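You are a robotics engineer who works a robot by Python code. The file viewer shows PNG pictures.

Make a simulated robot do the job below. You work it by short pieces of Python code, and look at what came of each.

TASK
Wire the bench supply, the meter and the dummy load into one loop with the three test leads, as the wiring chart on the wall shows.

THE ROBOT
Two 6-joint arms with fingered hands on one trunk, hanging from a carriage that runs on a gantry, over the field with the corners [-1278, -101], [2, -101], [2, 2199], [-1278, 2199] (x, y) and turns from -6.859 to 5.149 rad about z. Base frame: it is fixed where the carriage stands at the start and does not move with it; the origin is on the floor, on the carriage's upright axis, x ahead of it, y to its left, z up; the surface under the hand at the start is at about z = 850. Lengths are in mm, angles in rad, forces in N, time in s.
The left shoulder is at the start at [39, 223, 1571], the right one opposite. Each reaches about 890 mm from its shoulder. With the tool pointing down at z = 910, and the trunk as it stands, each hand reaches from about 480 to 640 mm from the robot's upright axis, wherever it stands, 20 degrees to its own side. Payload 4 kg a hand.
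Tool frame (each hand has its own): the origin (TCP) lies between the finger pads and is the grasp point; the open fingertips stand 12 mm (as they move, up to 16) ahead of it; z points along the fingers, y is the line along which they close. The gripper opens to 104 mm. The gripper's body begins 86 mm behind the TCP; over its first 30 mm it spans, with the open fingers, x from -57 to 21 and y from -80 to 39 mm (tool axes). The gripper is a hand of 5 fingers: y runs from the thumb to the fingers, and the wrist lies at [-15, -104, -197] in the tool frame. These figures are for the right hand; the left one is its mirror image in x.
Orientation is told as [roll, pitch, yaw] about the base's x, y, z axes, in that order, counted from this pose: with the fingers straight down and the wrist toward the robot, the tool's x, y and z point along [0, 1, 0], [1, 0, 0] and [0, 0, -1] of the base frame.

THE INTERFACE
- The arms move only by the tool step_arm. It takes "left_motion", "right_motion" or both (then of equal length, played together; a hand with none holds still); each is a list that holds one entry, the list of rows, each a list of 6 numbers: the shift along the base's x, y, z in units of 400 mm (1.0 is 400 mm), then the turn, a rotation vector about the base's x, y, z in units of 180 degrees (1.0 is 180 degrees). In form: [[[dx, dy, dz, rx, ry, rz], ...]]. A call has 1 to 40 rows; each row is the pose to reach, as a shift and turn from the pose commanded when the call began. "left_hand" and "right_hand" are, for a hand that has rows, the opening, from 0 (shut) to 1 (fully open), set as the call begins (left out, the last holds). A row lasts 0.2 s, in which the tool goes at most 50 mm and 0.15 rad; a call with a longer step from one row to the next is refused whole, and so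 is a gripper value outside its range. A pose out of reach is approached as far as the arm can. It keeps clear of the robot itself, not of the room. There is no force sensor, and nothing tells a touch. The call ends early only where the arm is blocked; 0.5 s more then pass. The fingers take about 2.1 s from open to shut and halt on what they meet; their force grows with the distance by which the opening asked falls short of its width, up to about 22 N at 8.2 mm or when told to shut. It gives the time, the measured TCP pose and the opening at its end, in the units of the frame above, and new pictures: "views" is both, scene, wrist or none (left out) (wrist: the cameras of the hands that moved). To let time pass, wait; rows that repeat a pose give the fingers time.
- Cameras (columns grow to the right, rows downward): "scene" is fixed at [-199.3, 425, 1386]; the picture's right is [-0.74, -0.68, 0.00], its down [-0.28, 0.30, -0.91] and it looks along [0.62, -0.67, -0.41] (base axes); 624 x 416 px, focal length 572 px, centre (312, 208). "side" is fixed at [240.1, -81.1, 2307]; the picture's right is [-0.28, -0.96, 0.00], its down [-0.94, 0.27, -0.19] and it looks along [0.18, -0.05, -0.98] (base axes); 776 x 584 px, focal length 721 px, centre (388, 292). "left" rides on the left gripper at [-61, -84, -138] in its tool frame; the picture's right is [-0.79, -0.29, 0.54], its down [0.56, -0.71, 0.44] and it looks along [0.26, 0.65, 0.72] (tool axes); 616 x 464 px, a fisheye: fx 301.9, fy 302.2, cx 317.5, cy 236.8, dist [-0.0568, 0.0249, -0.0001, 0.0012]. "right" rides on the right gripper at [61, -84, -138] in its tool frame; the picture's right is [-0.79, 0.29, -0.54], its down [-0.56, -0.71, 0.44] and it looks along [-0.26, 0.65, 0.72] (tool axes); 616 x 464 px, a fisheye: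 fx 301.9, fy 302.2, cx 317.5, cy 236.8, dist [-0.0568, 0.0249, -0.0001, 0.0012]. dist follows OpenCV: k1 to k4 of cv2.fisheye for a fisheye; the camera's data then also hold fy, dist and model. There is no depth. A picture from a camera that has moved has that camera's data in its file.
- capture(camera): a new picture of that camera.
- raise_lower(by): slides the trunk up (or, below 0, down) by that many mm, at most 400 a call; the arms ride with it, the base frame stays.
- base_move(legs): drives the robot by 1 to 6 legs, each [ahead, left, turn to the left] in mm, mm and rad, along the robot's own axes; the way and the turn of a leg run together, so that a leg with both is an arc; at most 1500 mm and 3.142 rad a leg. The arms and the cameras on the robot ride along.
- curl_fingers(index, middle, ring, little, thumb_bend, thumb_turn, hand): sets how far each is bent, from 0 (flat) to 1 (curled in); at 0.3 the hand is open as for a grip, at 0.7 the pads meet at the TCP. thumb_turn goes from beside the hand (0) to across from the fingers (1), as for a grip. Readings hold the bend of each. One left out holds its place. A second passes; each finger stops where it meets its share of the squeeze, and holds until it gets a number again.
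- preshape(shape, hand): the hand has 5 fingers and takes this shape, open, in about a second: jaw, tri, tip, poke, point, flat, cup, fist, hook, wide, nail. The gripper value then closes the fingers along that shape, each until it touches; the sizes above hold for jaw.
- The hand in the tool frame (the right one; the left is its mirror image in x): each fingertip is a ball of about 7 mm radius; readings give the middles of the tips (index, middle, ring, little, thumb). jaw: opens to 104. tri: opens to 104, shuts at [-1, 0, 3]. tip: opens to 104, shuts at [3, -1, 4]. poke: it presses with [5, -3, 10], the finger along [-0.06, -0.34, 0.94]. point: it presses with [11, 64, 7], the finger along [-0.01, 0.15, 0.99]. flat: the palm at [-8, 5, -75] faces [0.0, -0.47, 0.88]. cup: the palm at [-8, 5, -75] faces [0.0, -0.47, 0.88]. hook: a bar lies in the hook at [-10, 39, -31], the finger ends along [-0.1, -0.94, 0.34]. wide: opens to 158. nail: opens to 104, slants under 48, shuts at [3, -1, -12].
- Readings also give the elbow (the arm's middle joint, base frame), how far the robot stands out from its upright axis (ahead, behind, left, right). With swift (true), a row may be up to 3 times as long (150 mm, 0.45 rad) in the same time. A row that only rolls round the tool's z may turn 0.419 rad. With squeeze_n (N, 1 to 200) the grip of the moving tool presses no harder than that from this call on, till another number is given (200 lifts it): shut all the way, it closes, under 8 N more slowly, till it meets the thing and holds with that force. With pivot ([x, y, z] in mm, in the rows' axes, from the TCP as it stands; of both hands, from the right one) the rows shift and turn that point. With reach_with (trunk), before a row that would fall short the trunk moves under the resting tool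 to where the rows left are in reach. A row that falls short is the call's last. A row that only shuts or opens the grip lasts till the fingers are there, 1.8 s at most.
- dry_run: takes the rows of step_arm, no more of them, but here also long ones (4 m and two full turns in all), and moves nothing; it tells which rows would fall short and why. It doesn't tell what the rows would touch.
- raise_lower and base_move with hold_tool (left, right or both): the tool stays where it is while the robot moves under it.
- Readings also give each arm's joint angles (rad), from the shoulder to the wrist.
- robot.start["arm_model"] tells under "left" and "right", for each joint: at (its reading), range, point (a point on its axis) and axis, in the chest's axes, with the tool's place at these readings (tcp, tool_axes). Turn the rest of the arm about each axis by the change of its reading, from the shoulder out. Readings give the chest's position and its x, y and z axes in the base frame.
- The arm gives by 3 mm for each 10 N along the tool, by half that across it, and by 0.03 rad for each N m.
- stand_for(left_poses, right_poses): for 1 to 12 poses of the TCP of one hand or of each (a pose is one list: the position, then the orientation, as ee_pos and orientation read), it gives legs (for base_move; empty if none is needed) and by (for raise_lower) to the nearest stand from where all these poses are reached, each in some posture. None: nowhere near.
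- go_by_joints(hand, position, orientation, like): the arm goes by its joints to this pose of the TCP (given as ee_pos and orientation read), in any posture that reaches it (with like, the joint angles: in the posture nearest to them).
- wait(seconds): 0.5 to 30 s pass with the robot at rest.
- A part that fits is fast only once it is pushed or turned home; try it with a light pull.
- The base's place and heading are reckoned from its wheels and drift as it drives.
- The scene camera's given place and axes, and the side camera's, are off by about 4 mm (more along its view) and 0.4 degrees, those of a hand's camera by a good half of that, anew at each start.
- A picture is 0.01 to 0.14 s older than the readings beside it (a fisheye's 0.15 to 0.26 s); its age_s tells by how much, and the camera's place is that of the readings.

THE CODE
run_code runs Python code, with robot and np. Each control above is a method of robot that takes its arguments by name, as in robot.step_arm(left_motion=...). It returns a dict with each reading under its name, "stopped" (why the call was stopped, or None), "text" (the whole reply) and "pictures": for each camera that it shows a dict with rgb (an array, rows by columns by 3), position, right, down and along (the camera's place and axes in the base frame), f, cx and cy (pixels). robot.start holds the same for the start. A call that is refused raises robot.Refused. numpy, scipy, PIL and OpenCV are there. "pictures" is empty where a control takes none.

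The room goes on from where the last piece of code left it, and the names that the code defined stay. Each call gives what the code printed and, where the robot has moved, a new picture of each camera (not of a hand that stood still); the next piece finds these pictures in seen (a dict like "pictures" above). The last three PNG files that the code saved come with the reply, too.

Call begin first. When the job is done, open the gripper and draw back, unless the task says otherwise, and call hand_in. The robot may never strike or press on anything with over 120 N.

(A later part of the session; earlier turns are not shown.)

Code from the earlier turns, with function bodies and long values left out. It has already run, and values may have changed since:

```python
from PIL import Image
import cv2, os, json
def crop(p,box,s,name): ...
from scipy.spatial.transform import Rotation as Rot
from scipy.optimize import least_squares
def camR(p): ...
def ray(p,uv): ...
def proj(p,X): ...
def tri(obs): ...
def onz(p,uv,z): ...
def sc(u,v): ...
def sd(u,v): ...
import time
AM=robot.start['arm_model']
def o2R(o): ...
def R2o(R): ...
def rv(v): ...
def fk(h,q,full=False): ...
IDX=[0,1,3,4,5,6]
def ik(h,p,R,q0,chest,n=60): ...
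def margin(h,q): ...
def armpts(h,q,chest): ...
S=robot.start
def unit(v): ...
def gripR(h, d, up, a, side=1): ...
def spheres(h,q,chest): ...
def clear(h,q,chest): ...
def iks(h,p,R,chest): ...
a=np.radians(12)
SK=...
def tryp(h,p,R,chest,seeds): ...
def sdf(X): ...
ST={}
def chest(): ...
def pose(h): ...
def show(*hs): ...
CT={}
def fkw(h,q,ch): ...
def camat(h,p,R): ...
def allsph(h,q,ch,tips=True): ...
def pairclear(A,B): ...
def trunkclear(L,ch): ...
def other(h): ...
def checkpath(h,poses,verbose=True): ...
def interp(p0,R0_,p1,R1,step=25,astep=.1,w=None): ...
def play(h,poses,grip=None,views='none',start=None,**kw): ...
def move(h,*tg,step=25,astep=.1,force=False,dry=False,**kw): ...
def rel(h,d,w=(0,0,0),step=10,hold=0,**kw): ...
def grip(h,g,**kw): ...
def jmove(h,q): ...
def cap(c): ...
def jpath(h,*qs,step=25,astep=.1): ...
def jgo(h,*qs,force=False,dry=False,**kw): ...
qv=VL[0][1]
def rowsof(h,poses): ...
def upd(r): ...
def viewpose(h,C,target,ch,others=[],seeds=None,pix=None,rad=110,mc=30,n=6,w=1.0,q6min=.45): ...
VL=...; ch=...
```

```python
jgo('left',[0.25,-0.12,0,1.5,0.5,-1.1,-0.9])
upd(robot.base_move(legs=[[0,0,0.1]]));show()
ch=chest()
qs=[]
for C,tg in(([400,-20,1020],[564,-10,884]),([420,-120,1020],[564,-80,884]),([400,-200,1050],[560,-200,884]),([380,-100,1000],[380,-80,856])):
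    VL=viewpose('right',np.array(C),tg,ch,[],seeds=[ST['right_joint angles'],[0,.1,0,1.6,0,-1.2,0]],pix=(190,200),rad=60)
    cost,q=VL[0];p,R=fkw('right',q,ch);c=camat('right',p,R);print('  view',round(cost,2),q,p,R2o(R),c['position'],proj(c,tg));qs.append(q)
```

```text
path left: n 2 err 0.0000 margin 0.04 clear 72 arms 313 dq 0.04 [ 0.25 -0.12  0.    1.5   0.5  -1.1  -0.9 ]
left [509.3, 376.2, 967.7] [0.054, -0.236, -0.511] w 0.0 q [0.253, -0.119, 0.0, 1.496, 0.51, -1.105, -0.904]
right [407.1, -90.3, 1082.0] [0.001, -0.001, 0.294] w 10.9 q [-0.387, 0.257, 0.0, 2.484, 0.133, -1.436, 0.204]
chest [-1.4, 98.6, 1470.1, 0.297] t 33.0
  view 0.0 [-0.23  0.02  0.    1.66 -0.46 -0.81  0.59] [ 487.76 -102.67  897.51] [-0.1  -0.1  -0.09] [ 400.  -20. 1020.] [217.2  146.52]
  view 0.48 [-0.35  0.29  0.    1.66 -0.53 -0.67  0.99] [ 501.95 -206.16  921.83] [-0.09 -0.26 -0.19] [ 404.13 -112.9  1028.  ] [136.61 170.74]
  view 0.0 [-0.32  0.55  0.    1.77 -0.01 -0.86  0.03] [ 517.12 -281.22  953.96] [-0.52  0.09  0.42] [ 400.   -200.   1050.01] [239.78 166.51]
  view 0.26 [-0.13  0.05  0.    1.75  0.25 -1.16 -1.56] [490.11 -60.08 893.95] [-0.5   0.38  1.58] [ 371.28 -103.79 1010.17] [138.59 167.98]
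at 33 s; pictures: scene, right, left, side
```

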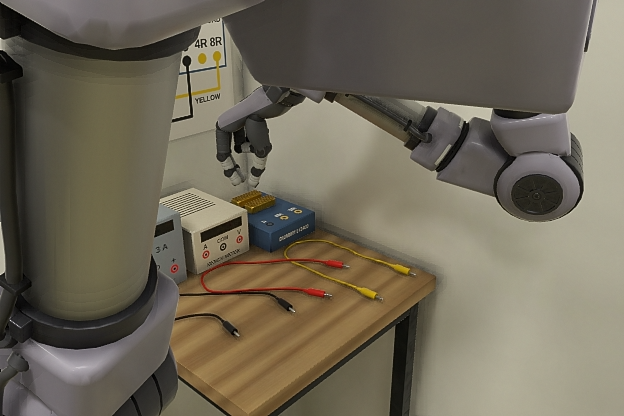

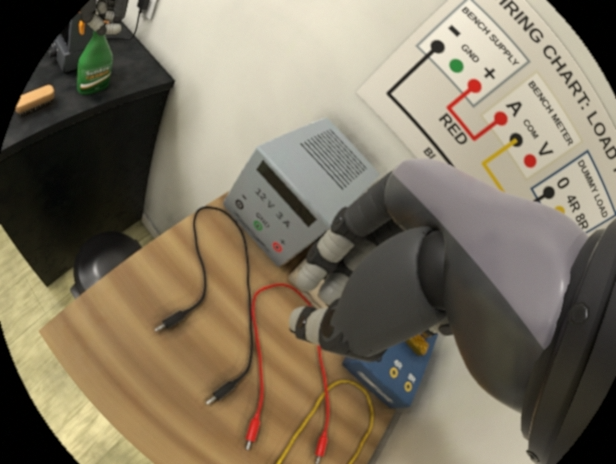

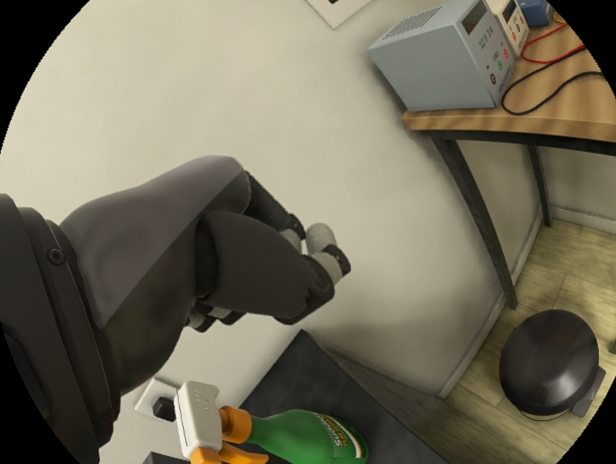

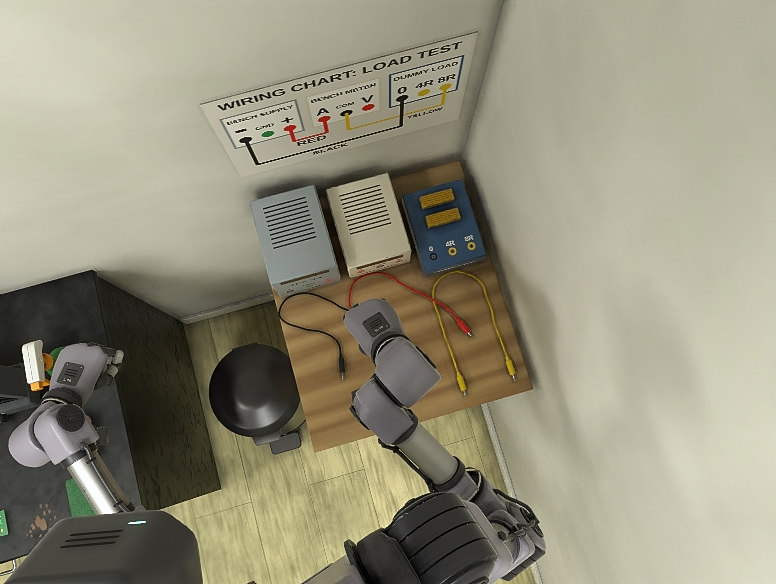

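```python
LOG=[]
def snap(h,tag=''):
    p=cap(h);p['tag']=tag;p['hand']=h;p['q']=ST[h+'_joint angles'];p['tips']=np.array(ST[h+'_fingertips']);p['otool']=pose(other(h));LOG.append(p);return p
snap('left');snap('right')
VL=viewpose('left',np.array([440,190,925]),[550,30,884],ch,[],seeds=[[.6,-.15,0,.3,2,-.8,-2.5]]);qv=VL[0][1];print(qv,fkw('left',qv,ch)[0])
jgo('left',[0.27,-0.15,0,1.2,0.8,-1.1,-1.2]);snap('left')
jgo('left',[0.45,-0.15,0,.7,1.6,-.9,-2.0]);snap('left')
jgo('left',qv);snap('left');show('left')
V=[]
for q in qs[:3]:
    p,R=fkw('right',q,ch)
    move('right',(pose('right')[0]*[1,1,0]+[-20,0,max(1000,pose('right')[0][2])],None),(p*[1,1,0]+[-20,0,1000],R),(p,R));time.sleep(.4);V.append(snap('right'))
Image.fromarray(np.hstack([V[0]['rgb'],V[1]['rgb']])).resize((1848,696),Image.LANCZOS).save('a.png')
```

```text
[ 0.64 -0.15  0.    0.19  2.26 -0.89 -2.79] [586.42 205.27 920.49]
  path left: n 6 err 0.0001 margin 0.05 clear 41 arms 314 dq 0.06 [ 0.27 -0.15  0.    1.2   0.8  -1.1  -1.2 ]
  path left: n 6 err 0.0001 margin 0.05 clear 70 arms 309 dq 0.18 [ 0.45 -0.15  0.    0.7   1.6  -0.9  -2.  ]
  path left: n 4 err 0.0001 margin 0.03 clear 78 arms 301 dq 0.25 [ 0.47 -0.17  0.    0.54  2.09 -0.77 -2.58]
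left [585.4, 206.4, 919.7] [0.275, -0.914, -0.665] w 0.0 q [0.501, -0.159, 0.0, 0.489, 2.108, -0.791, -2.611]
chest [-1.5, 98.7, 1470.3, 0.297] t 37.4
  path right: n 11 err 0.0240 margin 0.00 clear 54 arms 209 dq 0.11 [-0.23  0.02  0.    1.66 -0.46 -0.81  0.59]
Traceback (most recent call last):
  File "code16", line 13, in <module>
    move('right',(pose('right')[0]*[1,1,0]+[-20,0,max(1000,pose('right')[0][2])],None),(p*[1,1,0]+[-20,0,1000],R),(p,R));time.sleep(.4);V.append(snap('right'))
    ~~~~^^^^^^^^^^^^^^^^^^^^^^^^^^^^^^^^^^^^^^^^^^^^^^^^^^^^^^^^^^^^^^^^^^^^^^^^^^^^^^^^^^^^^^^^^^^^^^^^^^^^^^^^^^^^^^^^
  File "code10", line 32, in move
    if not ok and not force: raise RuntimeError('path check failed')
                             ^^^^^^^^^^^^^^^^^^^^^^^^^^^^^^^^^^^^^^^
RuntimeError: path check failed
at 37 s; pictures: scene, left, side
```

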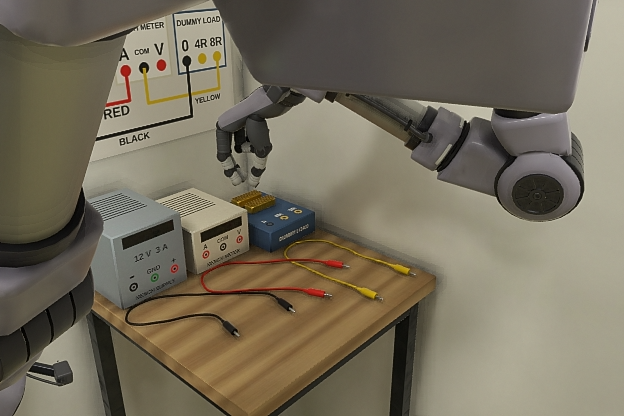

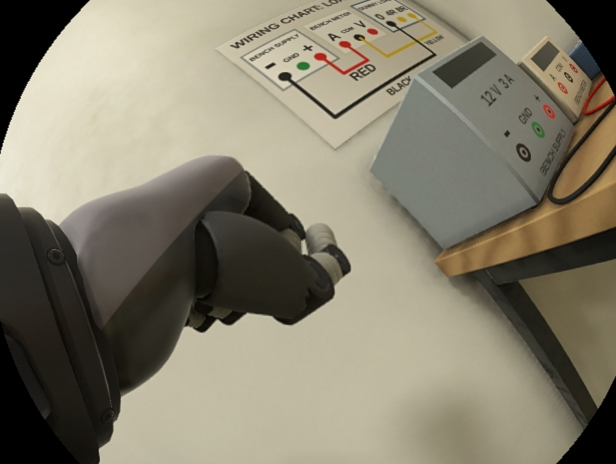

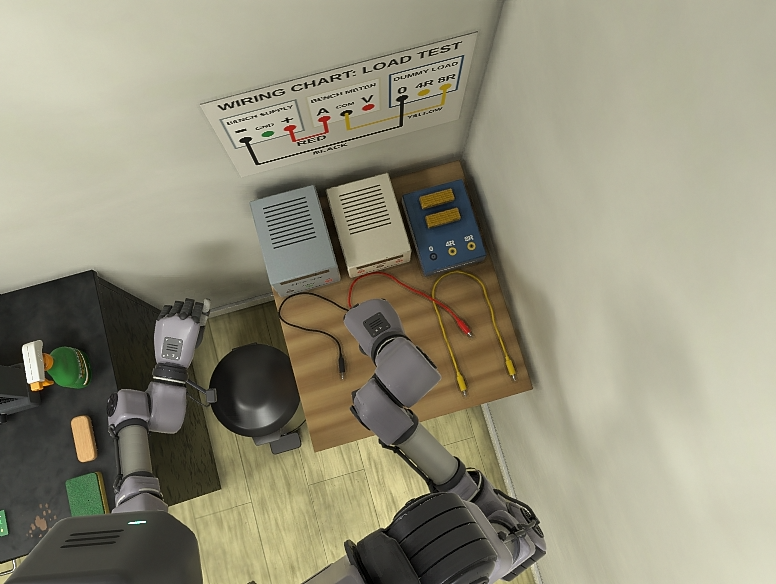

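```python
V=[]
for q in qs[:3]:
    poses=jpath('right',q);print(min(p[2] for p,R in poses),min(sdf(p)[0] for p,R in poses))
    jgo('right',q);time.sleep(.4);V.append(snap('right'))
Image.fromarray(V[0]['rgb']).resize((1540,1160),Image.LANCZOS).save('a.png')
Image.fromarray(V[1]['rgb']).resize((1540,1160),Image.LANCZOS).save('b.png')
```

```text
897.7101343021695 47.710134302169536
  path right: n 9 err 0.0000 margin 0.12 clear 54 arms 209 dq 0.11 [-0.23  0.02  0.    1.66 -0.46 -0.81  0.59]
900.7124191650277 46.556680316720616
  path right: n 5 err 0.0001 margin 0.27 clear 61 arms 225 dq 0.10 [-0.35  0.29  0.    1.66 -0.53 -0.67  0.99]
924.7478212349675 34.980555256148214
  path right: n 8 err 0.0000 margin 0.53 clear 43 arms 308 dq 0.13 [-0.32  0.55  0.    1.77 -0.01 -0.86  0.03]
at 43 s; pictures: scene, right, side, a.png, b.png
```

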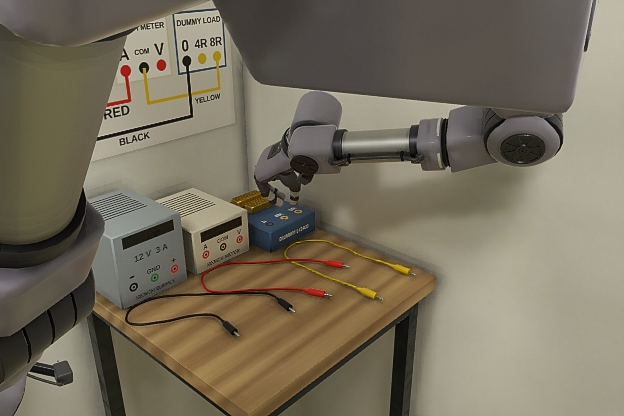

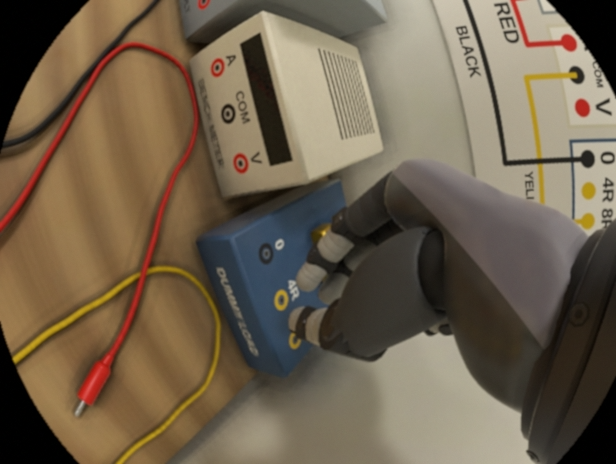

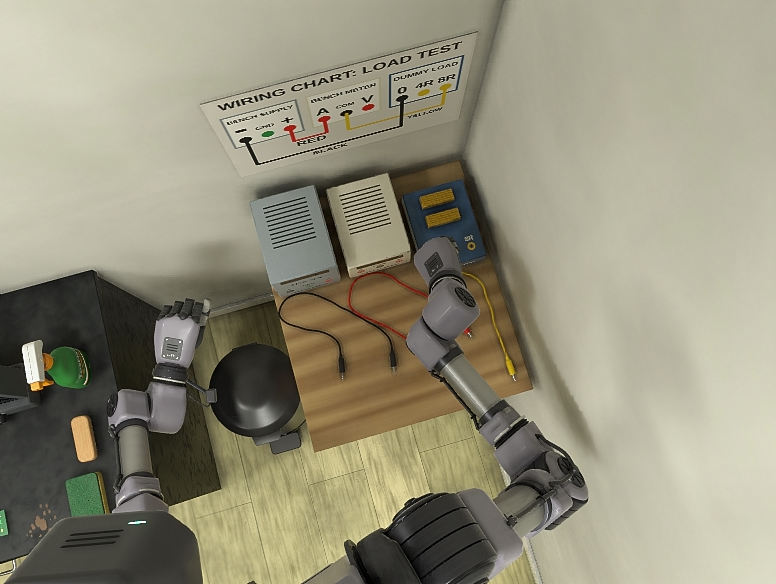

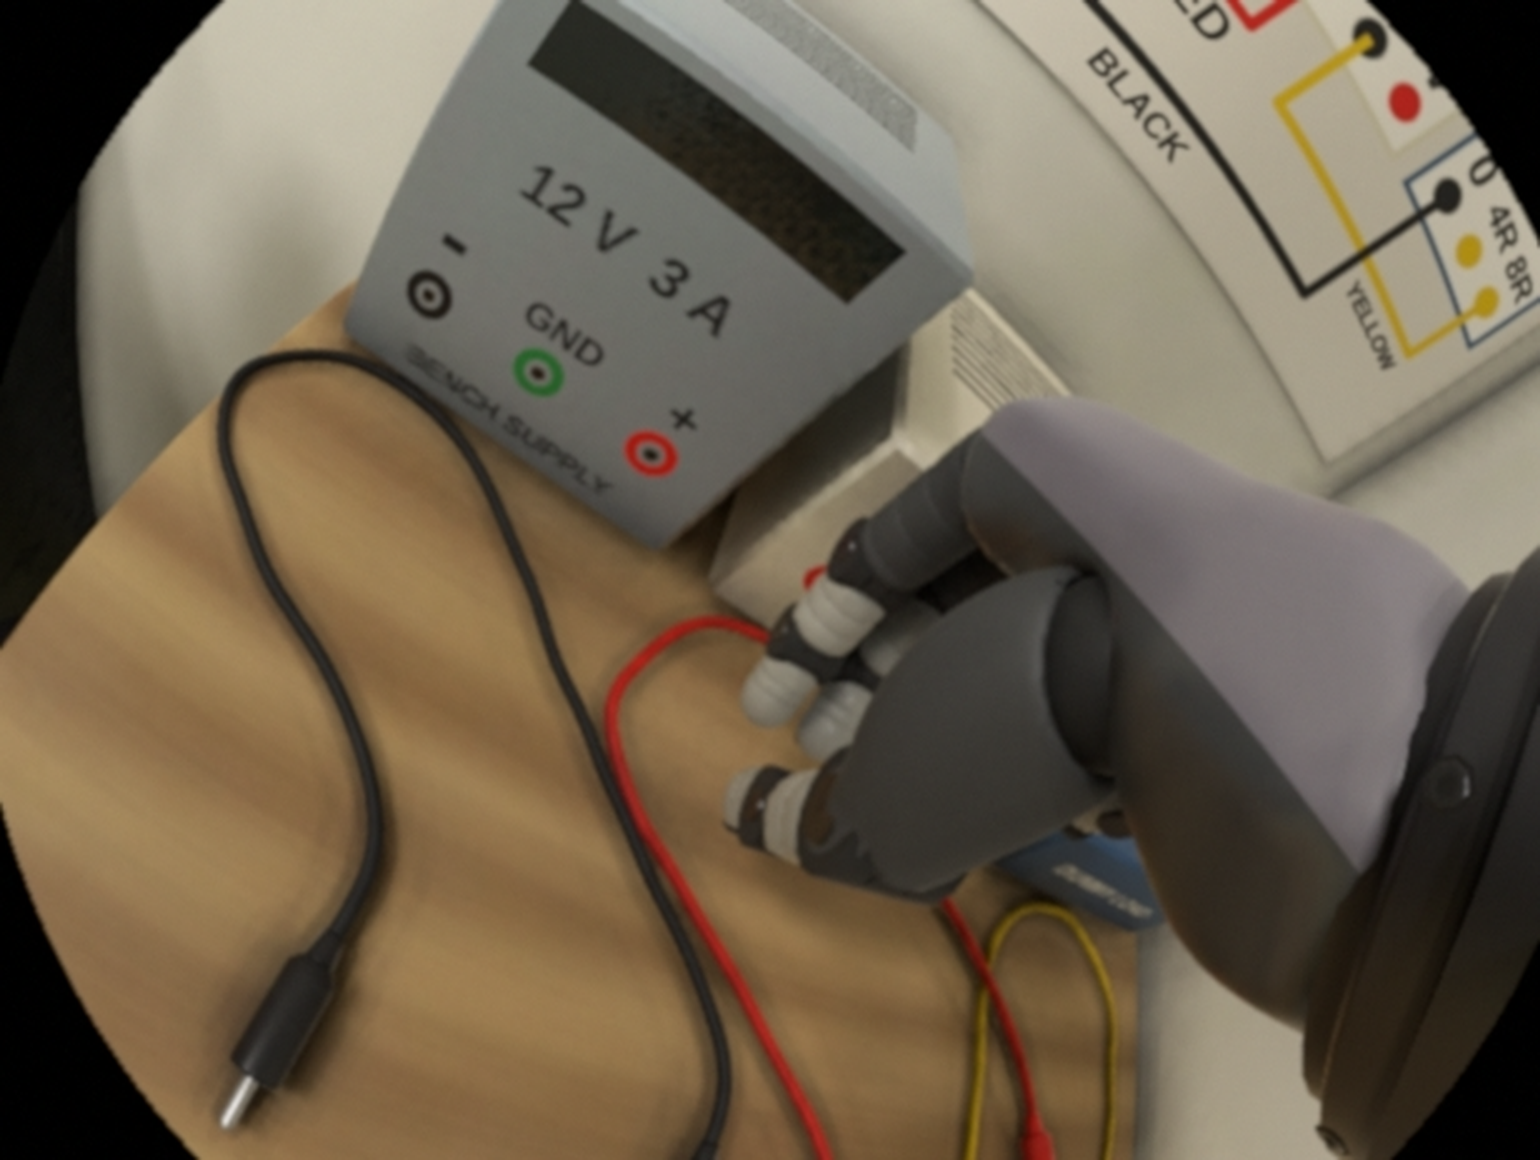

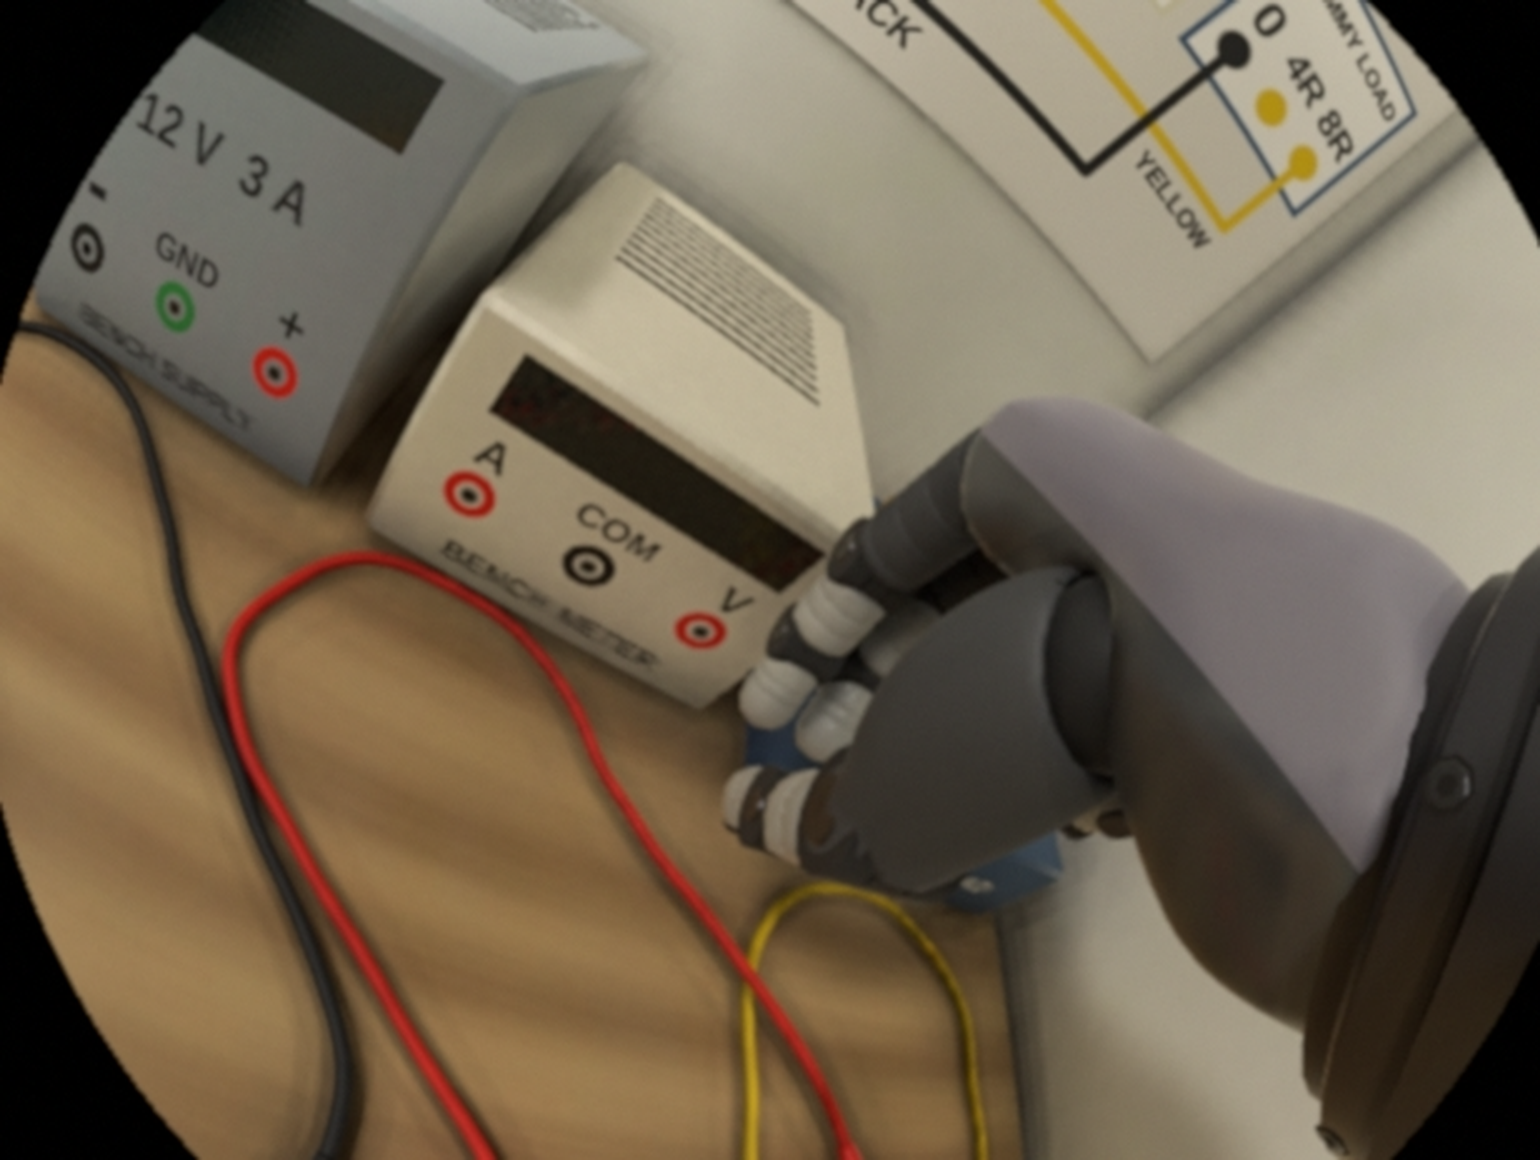

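```python
from scipy.ndimage import map_coordinates, gaussian_filter
FE={'S-':[564,30.6,884],'SG':[564,-9.5,884],'S+':[564,-49.6,884],'MA':[564,-117.6,884],'MC':[564,-157.7,884],'MV':[564,-197.8,884],'L0':[550,-265,898],'L4':[550,-305,898],'L8':[550,-345,898]}
FE={k:np.array(v,float) for k,v in FE.items()}
def rect(p,c,e1,e2,w,h,res=.25):
    xs=np.arange(-w,w+1e-6,res);ys=np.arange(-h,h+1e-6,res);X,Y=np.meshgrid(xs,ys)
    Q=np.array(c)+X.reshape(-1,1)*np.array(e1)+Y.reshape(-1,1)*np.array(e2)
    uv=proj(p,Q).reshape(len(ys),len(xs),2).astype(np.float32)
    return cv2.remap(p['rgb'],uv[...,0],uv[...,1],cv2.INTER_CUBIC)
def basis(k): return (np.array([0,-1.,0]),np.array([0,0,-1.])) if k[0]!='L' else (np.array([0,-1.,0]),np.array([-1.,0,0]))
def findring(p,k,c=None,srch=7,res=.25):
    c=FE[k] if c is None else c;e1,e2=basis(k);W=srch+11
    uv=proj(p,c)
    if not(8<uv[0]<p['rgb'].shape[1]-8 and 8<uv[1]<p['rgb'].shape[0]-8):return None
    im=rect(p,c,e1,e2,W,W,res).astype(np.float32)
    if k in('S-','MC','L0'): ch_=-im.mean(2)
    elif k=='SG': ch_=im[...,1]-.75*im[...,0]-.75*im[...,2]
    elif k in('L4','L8'): ch_=im[...,:2].mean(2)
    else: ch_=-im[...,1]
    xs=np.arange(-10,10+1e-6,res);r=np.hypot(*np.meshgrid(xs,xs))
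    T=gaussian_filter(((r>4.3)&(r<7.6)).astype(np.float32)+(r<2.1)*(1. if k not in('L4','L8') else 0),2.5).astype(np.float32)
    m=cv2.matchTemplate(ch_.astype(np.float32),T,cv2.TM_CCOEFF_NORMED)
    i,j=np.unravel_index(m.argmax(),m.shape)
    if not(0<i<m.shape[0]-1 and 0<j<m.shape[1]-1):return None
    dj=(m[i,j-1]-m[i,j+1])/(2*(m[i,j-1]-2*m[i,j]+m[i,j+1]));di=(m[i-1,j]-m[i+1,j])/(2*(m[i-1,j]-2*m[i,j]+m[i+1,j]))
    off=np.array([j+dj,i+di])*res-(W-10)
    X=c+off[0]*e1+off[1]*e2
    vis=im.astype(np.uint8).copy();cv2.circle(vis,(int(round((off[0]+W)/res*16)),int(round((off[1]+W)/res*16))),int(7.6/res*16),(0,255,255),1,cv2.LINE_AA,4)
    return dict(uv=proj(p,X),X=X,off=off,score=float(m.max()),vis=vis)
rows=[]
for p in LOG:
    row=[];s=p['hand']
    for k in FE:
        f=findring(p,k)
        row.append(f['vis'] if f else np.zeros((145,145,3),np.uint8))
        if f:s+=' %s(%.1f,%.1f|%.2f)'%(k,*f['off'],f['score'])
    print(s);rows.append(np.hstack(row))
Image.fromarray(np.vstack(rows)).save('a.png')
```

```text
left S-(5.8,-2.9|0.89) SG(5.8,-3.1|0.79) S+(6.1,-2.9|0.79) MA(6.3,-3.5|0.78) MC(6.4,-3.5|0.79) MV(7.0,-3.5|0.70)
right S-(1.3,2.8|0.85) SG(1.9,2.7|0.80) S+(2.7,3.1|0.79) MA(5.6,-4.1|0.46) MV(-7.5,2.8|0.16) L0(4.5,3.4|0.46) L4(4.5,3.0|0.85) L8(4.6,3.0|0.83)
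left S-(1.3,-3.7|0.94) SG(1.0,-3.9|0.84) S+(0.9,-3.9|0.78) MA(0.7,-4.2|0.81) MC(0.3,-4.5|0.82) MV(-0.2,-4.7|0.74)
left S-(1.8,-6.3|0.98) SG(1.3,-6.7|0.90) S+(0.7,-7.0|0.89)
left S-(4.0,-3.4|0.96) SG(4.5,-3.5|0.91) S+(5.0,-3.5|0.92) MA(6.0,-3.6|0.88) MC(6.7,-3.7|0.88) MV(7.2,-3.5|0.81) L8(7.1,0.0|0.30)
right S-(-1.2,4.1|0.96) SG(-0.3,4.0|0.92) S+(0.6,4.0|0.95) MA(2.9,-6.6|0.49) L4(3.7,-3.9|0.11) L8(-3.9,1.2|0.30)
right S-(2.5,-3.0|0.97) SG(2.9,-3.2|0.93) S+(3.3,-3.2|0.97) MA(4.0,-3.4|0.97) MC(4.4,-3.5|0.97) MV(4.7,-3.6|0.96) L0(0.0,3.8|0.30) L8(-6.9,-1.0|0.12)
right MA(-1.1,0.7|0.95) MC(-0.2,0.4|0.96) MV(0.5,0.1|0.95) L0(2.1,0.2|0.89) L4(2.4,-0.1|0.92) L8(3.5,0.6|0.61)
at 43 s; pictures: a.png
```

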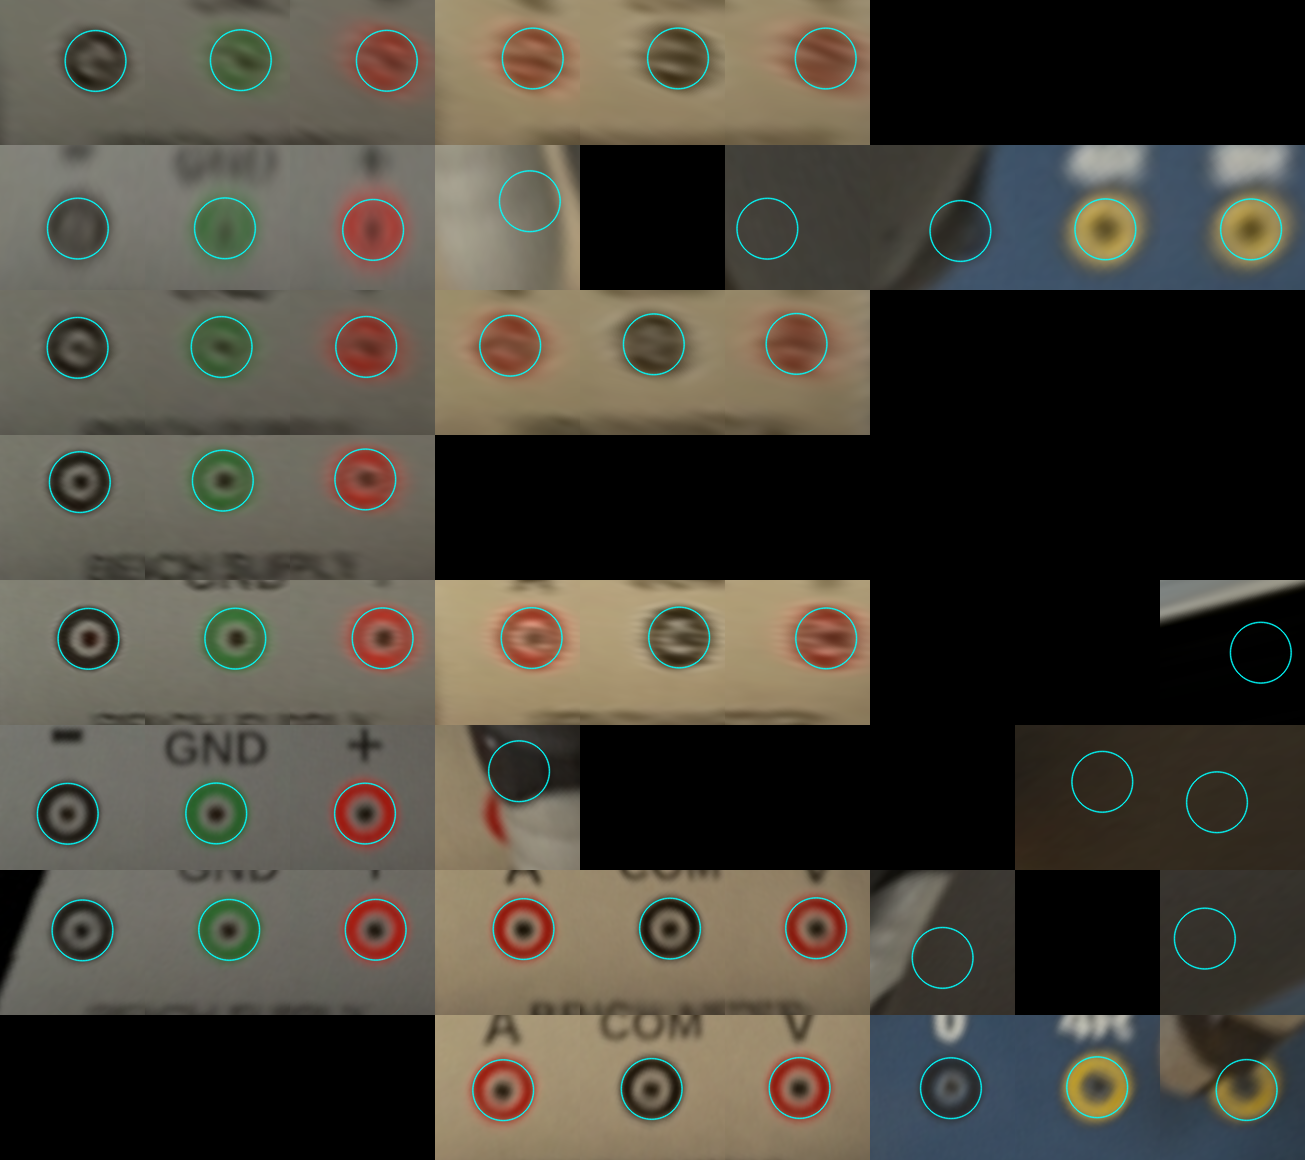

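```python
for p in LOG:
    t,R=p['tool'];c=camat(p['hand'],t,R)
    print(p['hand'],p['age_s'],p['position']-c['position'],np.degrees(Rot.from_matrix(camR(p).T@camR(c)).as_rotvec()))
for i in range(3):
    for h in('right','left'):
        p=cap(h);s=''
        for k in ('MA','MC','L0') if h=='right' else ('S-','S+'):
            f=findring(p,k);s+=' %s(%.2f,%.2f|%.2f)'%(k,*f['off'],f['score'])+str(f['uv'])
        print(h,ST['time_s'],ST[h+'_ee_pos'],ST[h+'_orientation'],p['position'],s)
    upd(robot.wait(seconds=1))
```

```text
left 0.172 [-2.39 -0.96  1.28] [-0.09 -0.08  0.1 ]
right 0.244 [-2.25 -0.07  0.29] [-0.12  0.03  0.13]
left 0.19 [0.09 0.68 0.33] [ 0.05 -0.16  0.09]
left 0.189 [-2.12  0.16 -0.24] [-0.02 -0.21  0.02]
left 0.171 [-1.5   0.07 -0.38] [ 0.07 -0.06  0.06]
right 0.224 [-0.24  0.05 -0.27] [-0.12  0.11 -0.16]
right 0.222 [-0.51  0.72  0.42] [-0.06  0.02 -0.06]
right 0.22 [ 0.51  0.9  -0.69] [-0.13 -0.11 -0.04]
right 42.9 [516.1, -282.5, 955.4] [-0.526, 0.08, 0.412] [ 398.9 -200.1 1049.8]  MA(-1.08,0.67|0.95)[216.99  67.24] MC(-0.20,0.36|0.96)[227.61 113.44] L0(2.10,0.17|0.89)[265.8  253.23]
left 42.9 [585.5, 206.3, 920.0] [0.275, -0.914, -0.663] [413.1 219.2 923.4]  S-(3.47,-4.14|0.96)[522.85 151.95] S+(4.63,-4.23|0.92)[548.51 110.91]
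right 43.9 [515.8, -282.4, 955.4] [-0.527, 0.08, 0.41] [ 398.6 -200.  1049.8]  MA(-0.97,-0.36|0.95)[217.83  66.94] MC(-0.35,-0.38|0.96)[228.25 113.04] L0(1.73,0.35|0.88)[265.74 252.78]
left 43.9 [585.5, 206.3, 920.0] [0.275, -0.914, -0.663] [413.1 219.2 923.5]  S-(3.42,-4.33|0.96)[522.74 151.87] S+(4.53,-4.43|0.91)[548.39 110.85]
right 44.9 [515.8, -282.4, 955.4] [-0.527, 0.08, 0.41] [ 398.6 -200.  1049.8]  MA(-0.93,-0.38|0.95)[217.83  67.  ] MC(-0.34,-0.41|0.96)[228.24 113.06] L0(1.78,0.35|0.87)[265.75 252.86]
left 44.9 [585.5, 206.3, 920.0] [0.275, -0.914, -0.663] [413.1 219.2 923.5]  S-(3.43,-4.32|0.97)[522.75 151.87] S+(4.56,-4.41|0.91)[548.41 110.85]
at 46 s; pictures: scene, side
```

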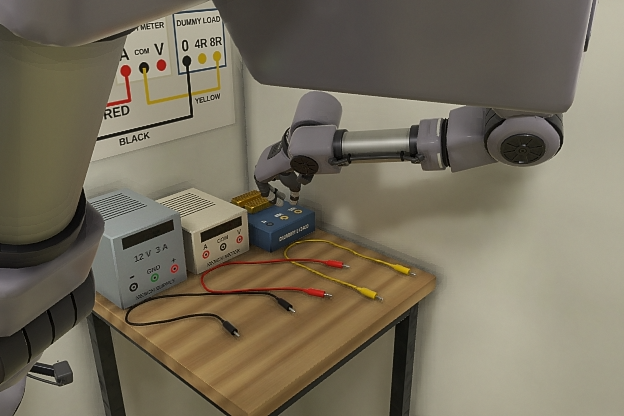

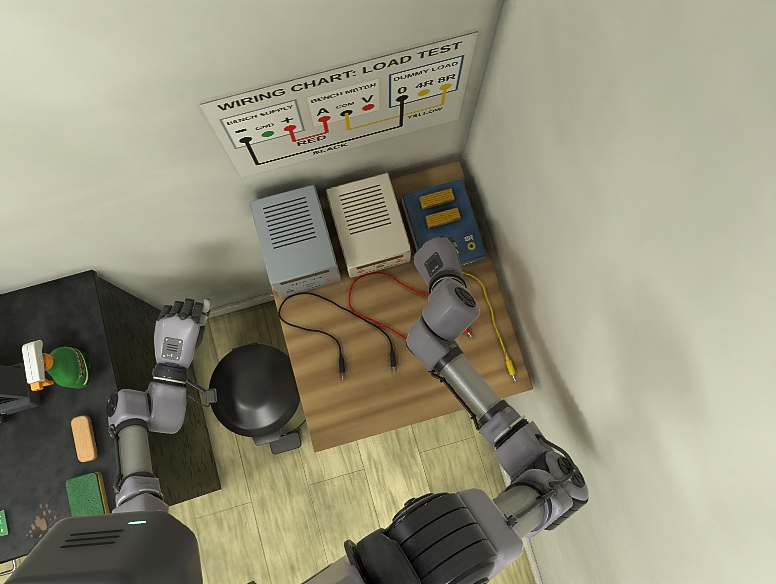

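```python
def snap(h,tag='',wait=1.0):
    if wait:upd(robot.wait(seconds=wait))
    p=cap(h);p['tag']=tag;p['hand']=h;p['q']=ST[h+'_joint angles'];p['tips']=np.array(ST[h+'_fingertips']);p['otool']=pose(other(h));p['oq']=ST[other(h)+'_joint angles'];p['chest']=chest();LOG.append(p);return p
def ringrep(p,th=.7):
    s=p['hand'];p['rings']={}
    for k in FE:
        f=findring(p,k)
        if f and f['score']>th:s+=' %s(%.1f,%.1f|%.2f)'%(k,*f['off'],f['score']);p['rings'][k]=f
    print(s)
LOG0=LOG;LOG=[]
ringrep(snap('right'));ringrep(snap('left',wait=0))
for q in (qs[1],qs[0]):
    jgo('right',q);ringrep(snap('right'))
more=[]
for C,tg,sd_ in(([400,0,1080],[564,-60,884],[0,0,0,1.6,.3,-1,-.8]),([350,-120,1050],[560,-120,884],[0,.1,0,1.8,0,-1.2,0]),([420,-60,1060],[564,-60,884],[0,0,0,1.6,-.2,-1.3,1.3])):
    VL=viewpose('right',np.array(C),tg,ch,[],seeds=[sd_],pix=(170,180),rad=70,mc=40)
    cost,q=VL[0];p,R=fkw('right',q,ch);c=camat('right',p,R);print('  view',round(cost,2),q,p,R2o(R),c['position'],proj(c,tg));more.append(q)
for q in more:
    poses=jpath('right',q);m=min(sdf(p)[0] for p,R in poses);print(m)
    if m>30: jgo('right',q);ringrep(snap('right'))
```

```text
right MA(-1.0,-0.4|0.95) MC(-0.4,-0.4|0.96) MV(0.3,-0.3|0.96) L0(1.8,0.4|0.87) L4(2.0,0.5|0.92)
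left S-(3.4,-4.2|0.96) SG(3.9,-4.3|0.91) S+(4.5,-4.3|0.91) MA(5.7,-4.5|0.89) MC(6.5,-4.5|0.89) MV(7.2,-4.5|0.80)
  path right: n 8 err 0.0000 margin 0.49 clear 52 arms 297 dq 0.13 [-0.35  0.29  0.    1.66 -0.53 -0.67  0.99]
right S-(-1.8,-1.1|0.86) SG(-1.5,-1.2|0.93) S+(-1.0,-1.3|0.97) MA(0.1,-1.4|0.96) MC(0.6,-1.5|0.97) MV(1.1,-1.5|0.96)
  path right: n 5 err 0.0000 margin 0.22 clear 54 arms 207 dq 0.10 [-0.23  0.02  0.    1.66 -0.46 -0.81  0.59]
right S-(-0.6,-1.4|0.97) SG(-0.1,-1.5|0.93) S+(0.4,-1.3|0.97)
  view 0.0 [-0.17 -0.08  0.    1.85 -0.55 -1.11  0.24] [ 486.46 -101.14  971.19] [-0.33 -0.02  0.02] [ 400.01   -0.04 1080.02] [233.84 208.63]
  view 0.0 [-0.39  0.26  0.    1.93 -0.34 -0.81 -0.08] [ 486.3  -193.87  975.79] [-0.63 -0.01  0.5 ] [ 350.   -120.   1050.01] [239.94 177.03]
  view 0.0 [-0.27  0.1   0.    1.84 -0.23 -1.34  1.08] [ 418.8  -131.71  903.81] [ 0.04  0.25 -0.7 ] [ 420.  -60. 1060.] [169.83 110.  ]
72.1409361322701
  path right: n 3 err 0.0001 margin 0.12 clear 51 arms 205 dq 0.12 [-0.17 -0.08  0.    1.85 -0.55 -1.11  0.24]
right S-(-1.0,-1.2|0.96) SG(-0.5,-1.2|0.91) S+(0.0,-1.0|0.94) MA(1.1,-0.9|0.92) L8(3.3,0.2|0.78)
82.48805556970588
  path right: n 6 err 0.0000 margin 0.18 clear 77 arms 234 dq 0.06 [-0.39  0.26  0.    1.93 -0.34 -0.81 -0.08]
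right S-(-2.4,1.6|0.95) SG(-1.6,1.5|0.91) S+(-0.8,1.6|0.95) MA(0.7,1.5|0.95) MC(1.4,1.5|0.96) MV(2.3,1.6|0.94) L0(1.8,3.3|0.81) L4(1.7,3.1|0.87) L8(1.8,3.1|0.85)
53.906769017451325
  path right: n 15 err 0.0000 margin 0.30 clear 99 arms 255 dq 0.09 [-0.27  0.1   0.    1.84 -0.23 -1.34  1.08]
right S-(-1.8,0.9|0.96) SG(-1.0,0.8|0.91) S+(-0.2,0.9|0.95) MA(1.1,0.7|0.95) MC(1.7,0.6|0.95) MV(2.4,0.7|0.91) L0(1.5,0.8|0.91) L4(1.6,0.7|0.87) L8(1.7,0.6|0.84)
at 61 s; pictures: scene, right, side
```

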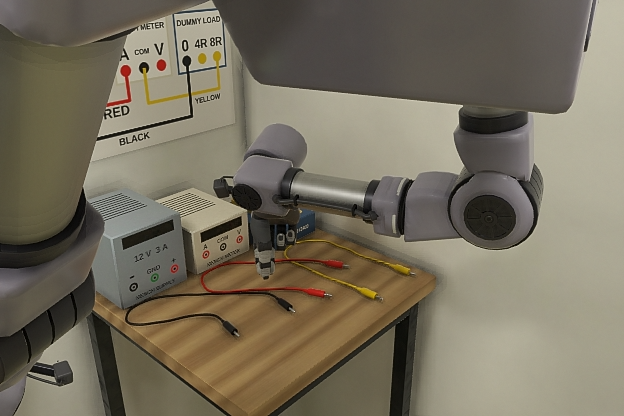

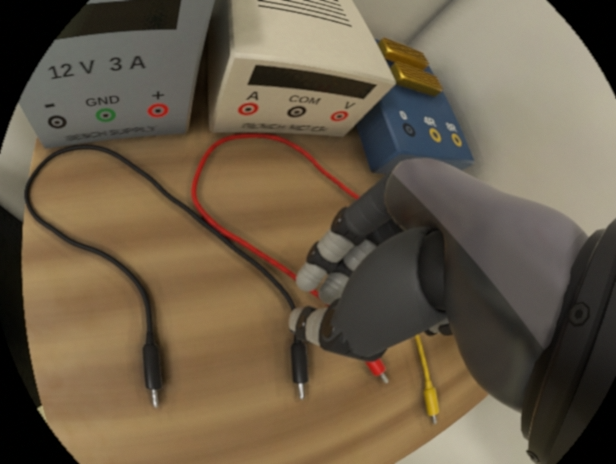

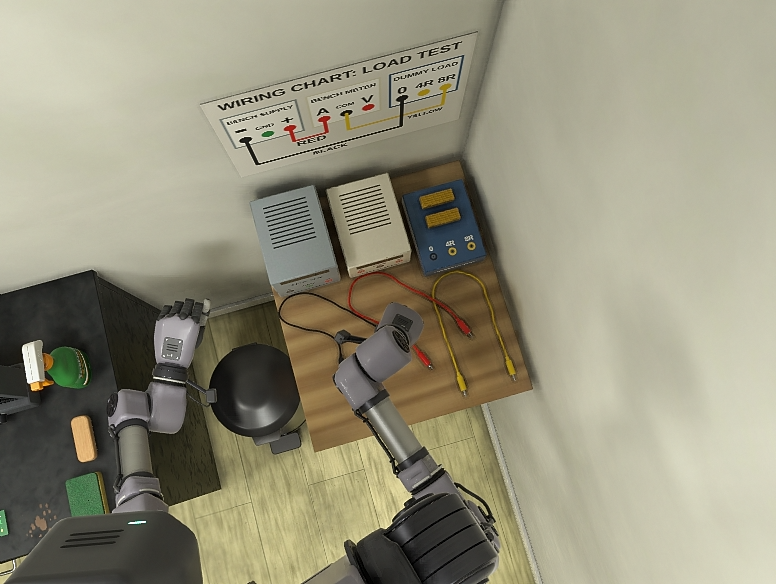

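```python
def toolavg(p):
    h=p['hand'];t,R=p['tool'];R2=camR(p).T@CT[h][1];t2=p['position']-R2@CT[h][0]
    Rm=Rot.from_matrix([R,R2]).mean().as_matrix();return (t+t2)/2,Rm
HE={'left':np.zeros(6),'right':np.zeros(6)}
def camfrom(h,t,R,he=None):
    he=HE[h] if he is None else he
    c=dict(S['pictures'][h]);c.pop('rgb');c['position']=t+R@(CT[h][0]+he[:3]);M=rv(he[3:]/1000)@CT[h][1]@R.T
    c['right'],c['down'],c['along']=M;return c
def BA(pics):
    keys=list(FE);n=len(pics);TA=[toolavg(p) for p in pics]
    def unpack(x): return {'left':x[:6],'right':x[6:12]},x[12:39].reshape(9,3),x[39:].reshape(n,6)
    def f(x):
        he,F,D=unpack(x);e=[]
        for p,(t,R),d in zip(pics,TA,D):
            c=camfrom(p['hand'],t+d[:3],rv(d[3:]/1000)@R,he[p['hand']]);ks=list(p['rings'])
            if ks:e+=list(((proj(c,[F[keys.index(k)] for k in ks])-np.array([p['rings'][k]['uv'] for k in ks]))/.2).ravel())
            e+=list(d[:3]/.5)+list(d[3:]/1.5)
        for h in he:e+=list(he[h][:3]/1.5)+list(he[h][3:]/3)
        e+=list((F-np.array([FE[k] for k in keys])).ravel()/10)
        return np.array(e)
    x0=np.r_[np.zeros(12),np.array([FE[k] for k in keys]).ravel(),np.zeros(6*n)]
    r=least_squares(f,x0,loss='soft_l1',f_scale=2.);he,F,D=unpack(r.x);print('cost',r.cost,len(r.fun));return he,dict(zip(keys,F)),D
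he,F,D=BA(LOG);print(he);print(F);print(D)
HE=he;FE=F
def cal(p,d=None):
    t,R=toolavg(p)
    if d is not None:t=t+d[:3];R=rv(d[3:]/1000)@R
    c=camfrom(p['hand'],t,R);c['rgb']=p['rgb'];c['tool']=(t,R);c['hand']=p['hand'];return c
CP=[cal(p,d) for p,d in zip(LOG,D)]
def topview(c,ctr,w=40,res=.2,grid=10):
    im=rect(c,ctr,[0,-1,0],[-1,0,0],w,w,res);im=(255*(im/255.)**.7).astype(np.uint8)
    for g in np.arange(-w,w+1,grid):
        k=int((g+w)/res)
        for gg in np.arange(-w,w+1,grid):cv2.circle(im,(k,int((gg+w)/res)),1,(0,255,255),-1)
    return im
Image.fromarray(np.hstack([topview(CP[i],[390,-30,856]) for i in(3,4,6)])).save('a.png')
```

```text
cost 8.425849149057026 167
{'left': array([-0.09, -1.1 ,  0.06, -0.29, -1.78, -1.65]), 'right': array([-0.93, -0.36, -0.28,  0.63, -0.67, -1.74])}
{'S-': array([562.1 ,  29.61, 887.33]), 'SG': array([562.03, -10.54, 887.35]), 'S+': array([561.97, -50.78, 887.24]), 'MA': array([ 561.84, -119.12,  887.23]), 'MC': array([ 561.76, -159.32,  887.21]), 'MV': array([ 561.69, -199.55,  887.11]), 'L0': array([ 548.7 , -268.03,  899.2 ]), 'L4': array([ 548.71, -308.17,  899.13]), 'L8': array([ 548.59, -348.19,  899.2 ])}
[[-0.09 -0.34 -0.18 -0.29  0.09 -0.06]
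 [-0.05  0.03 -0.1   0.47 -0.   -0.35]
 [-0.31  0.34 -0.09  0.56  0.14  0.47]
 [-0.29  0.02 -0.26 -0.37  0.19  0.37]
 [-0.27 -0.03 -0.31 -0.77  0.44  0.66]
 [ 0.85  0.31  0.66  0.57 -0.92 -0.24]
 [ 0.41 -0.28  0.31  0.36 -0.46 -1.44]]
at 61 s; pictures: a.png
```

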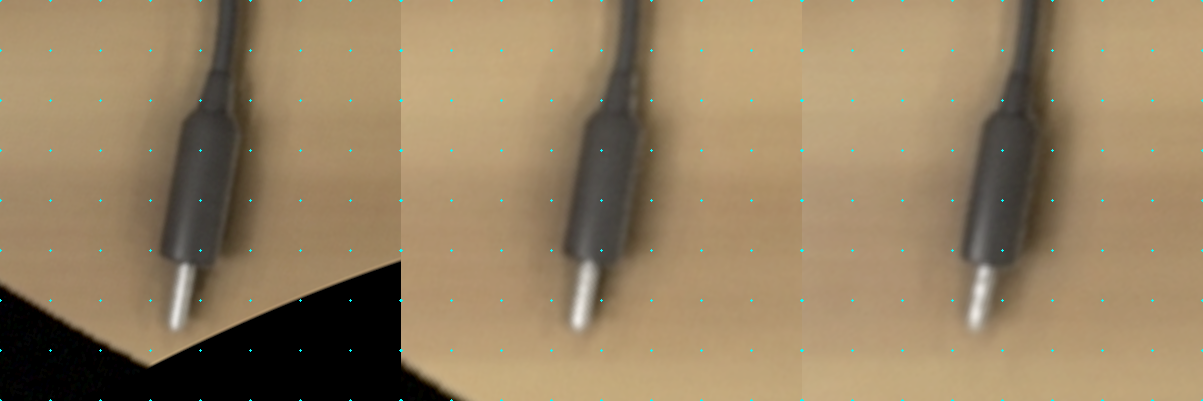

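```python
ZT=851.
def graspP(front,d,a,side=1,h='right',dfront=14.7,zt=None,roll=0.):
    d=unit([d[0],d[1],0]);up=rv(d*roll)@np.array([0,0,1.]);R=gripR(h,d,up,a,side)
    tips=np.array([[7.7,12,4.],[-10.2,13,3.],[0,-13,3.2]])*[1 if h=='right' else -1,1,1]
    low=(tips@R.T)[:,2].min()
    p=np.array([front[0],front[1],0.])-d*dfront-R@[0,-.4,0];p[2]=(ZT if zt is None else zt)+7-low
    return p,R
pg,Rg=graspP([377.6,-27.2],[-.985,.175],a);print(pg,R2o(Rg))
ch=chest();b=tryp('right',pg+[0,0,50],Rg,ch,[[0,.2,0,1.5,.8,-1.3,-1.1]]);print(b)
qg=b[1]
p,R=pose('right')
move('right',(p+[0,0,50],R))
jgo('right',qg,grip=0.28)
VL=viewpose('left',np.array([400,170,900]),[400,-27,860],ch,[allsph('right',qg,ch)],n=12,w=.5,pix=(430,190),rad=100)
VL+=viewpose('left',np.array([400,170,900]),[400,-27,860],ch,[allsph('right',qg,ch)],seeds=[ST['left_joint angles']],w=.5,pix=(430,190),rad=100)
for cost,q in VL:
    p,R=fkw('left',q,ch);c=camat('left',p,R);print('  view',round(cost,2),q,p,R2o(R),c['position'],proj(c,[400,-27,860]),proj(c,FE['S-']))
```

```text
[392.14 -29.38 863.06] [0.21 0.   1.39]
(np.float64(0.485367785120103), array([-0.14,  0.29,  0.  ,  1.82,  0.93, -1.48, -0.96]), np.float64(96.96097290767719))
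  path right: n 2 err 0.0000 margin 0.30 clear 121 arms 269 dq 0.09 [-0.27  0.11  0.    2.   -0.21 -1.5   1.05]
  off [-0.8 -1.5 -1.6] [-0.15 -0.17  0.  ]
  path right: n 21 err 0.0000 margin 0.33 clear 87 arms 177 dq 0.10 [-0.14  0.29  0.    1.82  0.93 -1.48 -0.96]
  view 1.56 [ 0.43 -0.15  0.    0.19 -2.21  0.79  2.39] [373.83 141.28 788.76] [-0.82  0.39 -0.21] [361.34 203.87 947.87] [526.23 159.97] [388.32  -7.01]
  view 1.83 [ 0.17 -0.13  0.    0.69 -2.43  1.25 -2.63] [311.54 114.29 834.89] [-1.19  1.26  0.09] [377.73 225.66 947.15] [510.9  249.84] [597.98  67.43]
  view 1.93 [ 0.45 -0.15  0.    0.43  1.75 -1.82  2.46] [406.13 122.95 994.16] [ 1.95 -0.22 -2.38] [376.54 239.38 871.86] [493.26 111.89] [571.33 303.53]
  view 2.03 [ 0.54 -0.15  0.    0.34  1.83 -1.32 -2.78] [488.62 136.98 928.23] [ 0.79 -0.95 -1.6 ] [352.03 233.91 891.66] [523.25 152.43] [404.57 298.17]
  view 2.06 [ 0.52 -0.15  0.    0.36  1.83 -1.34 -2.76] [485.97 135.41 931.7 ] [ 0.8  -0.96 -1.63] [350.84 233.39 892.6 ] [526.38 160.28] [406.54 305.51]
  view 2.12 [ 0.52 -0.15  0.    0.37  1.81 -1.26 -2.64] [490.69 140.45 915.49] [ 0.56 -0.96 -1.39] [348.09 233.36 894.92] [525.08 156.85] [390.78 283.71]
  view 2.7 [ 0.48 -0.15  0.    0.25  1.51 -1.86  1.32] [330.72 120.53 978.56] [ 2.54  0.49 -2.08] [376.36 259.03 888.42] [413.55  91.21] [595.03 125.8 ]
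  view 2.89 [ 0.5  -0.15  0.    0.19  1.45 -1.86  1.16] [313.68 120.86 974.19] [ 2.65  0.58 -2.03] [371.36 261.41 894.76] [418.    90.61] [598.23 100.59]
  view 3.0 [ 0.53 -0.15  0.    0.27  1.56 -0.89 -1.56] [445.38 157.58 823.41] [-0.73 -0.37 -0.25] [331.32 234.48 925.71] [528.88 209.94] [364.47 143.81]
  view 4.72 [ 0.28 -0.15  0.    0.65  1.14 -1.01 -0.29] [368.55 157.99 808.61] [-1.24  0.42 -0.02] [335.74 268.44 935.54] [495.39 265.9 ] [454.14 101.08]
  view 4.88 [ 0.29 -0.14  0.    0.66  1.16 -0.99 -0.4 ] [377.62 164.41 808.93] [-1.18  0.32 -0.03] [335.29 268.91 938.07] [501.94 261.73] [442.78 103.16]
  view 10.99 [-0.01 -0.08  0.    1.18 -1.75  0.92  1.  ] [439.05 240.85 930.92] [ 0.33 -0.58 -0.99] [282.88 294.26 977.24] [493.43 112.23] [384.7  188.36]
  view 1.99 [ 0.56 -0.15  0.    0.29  1.84 -1.35 -2.82] [486.67 135.01 931.62] [ 0.82 -0.95 -1.64] [351.53 232.73 891.92] [524.71 156.  ] [407.22 303.95]
at 67 s; pictures: scene, right, side
```

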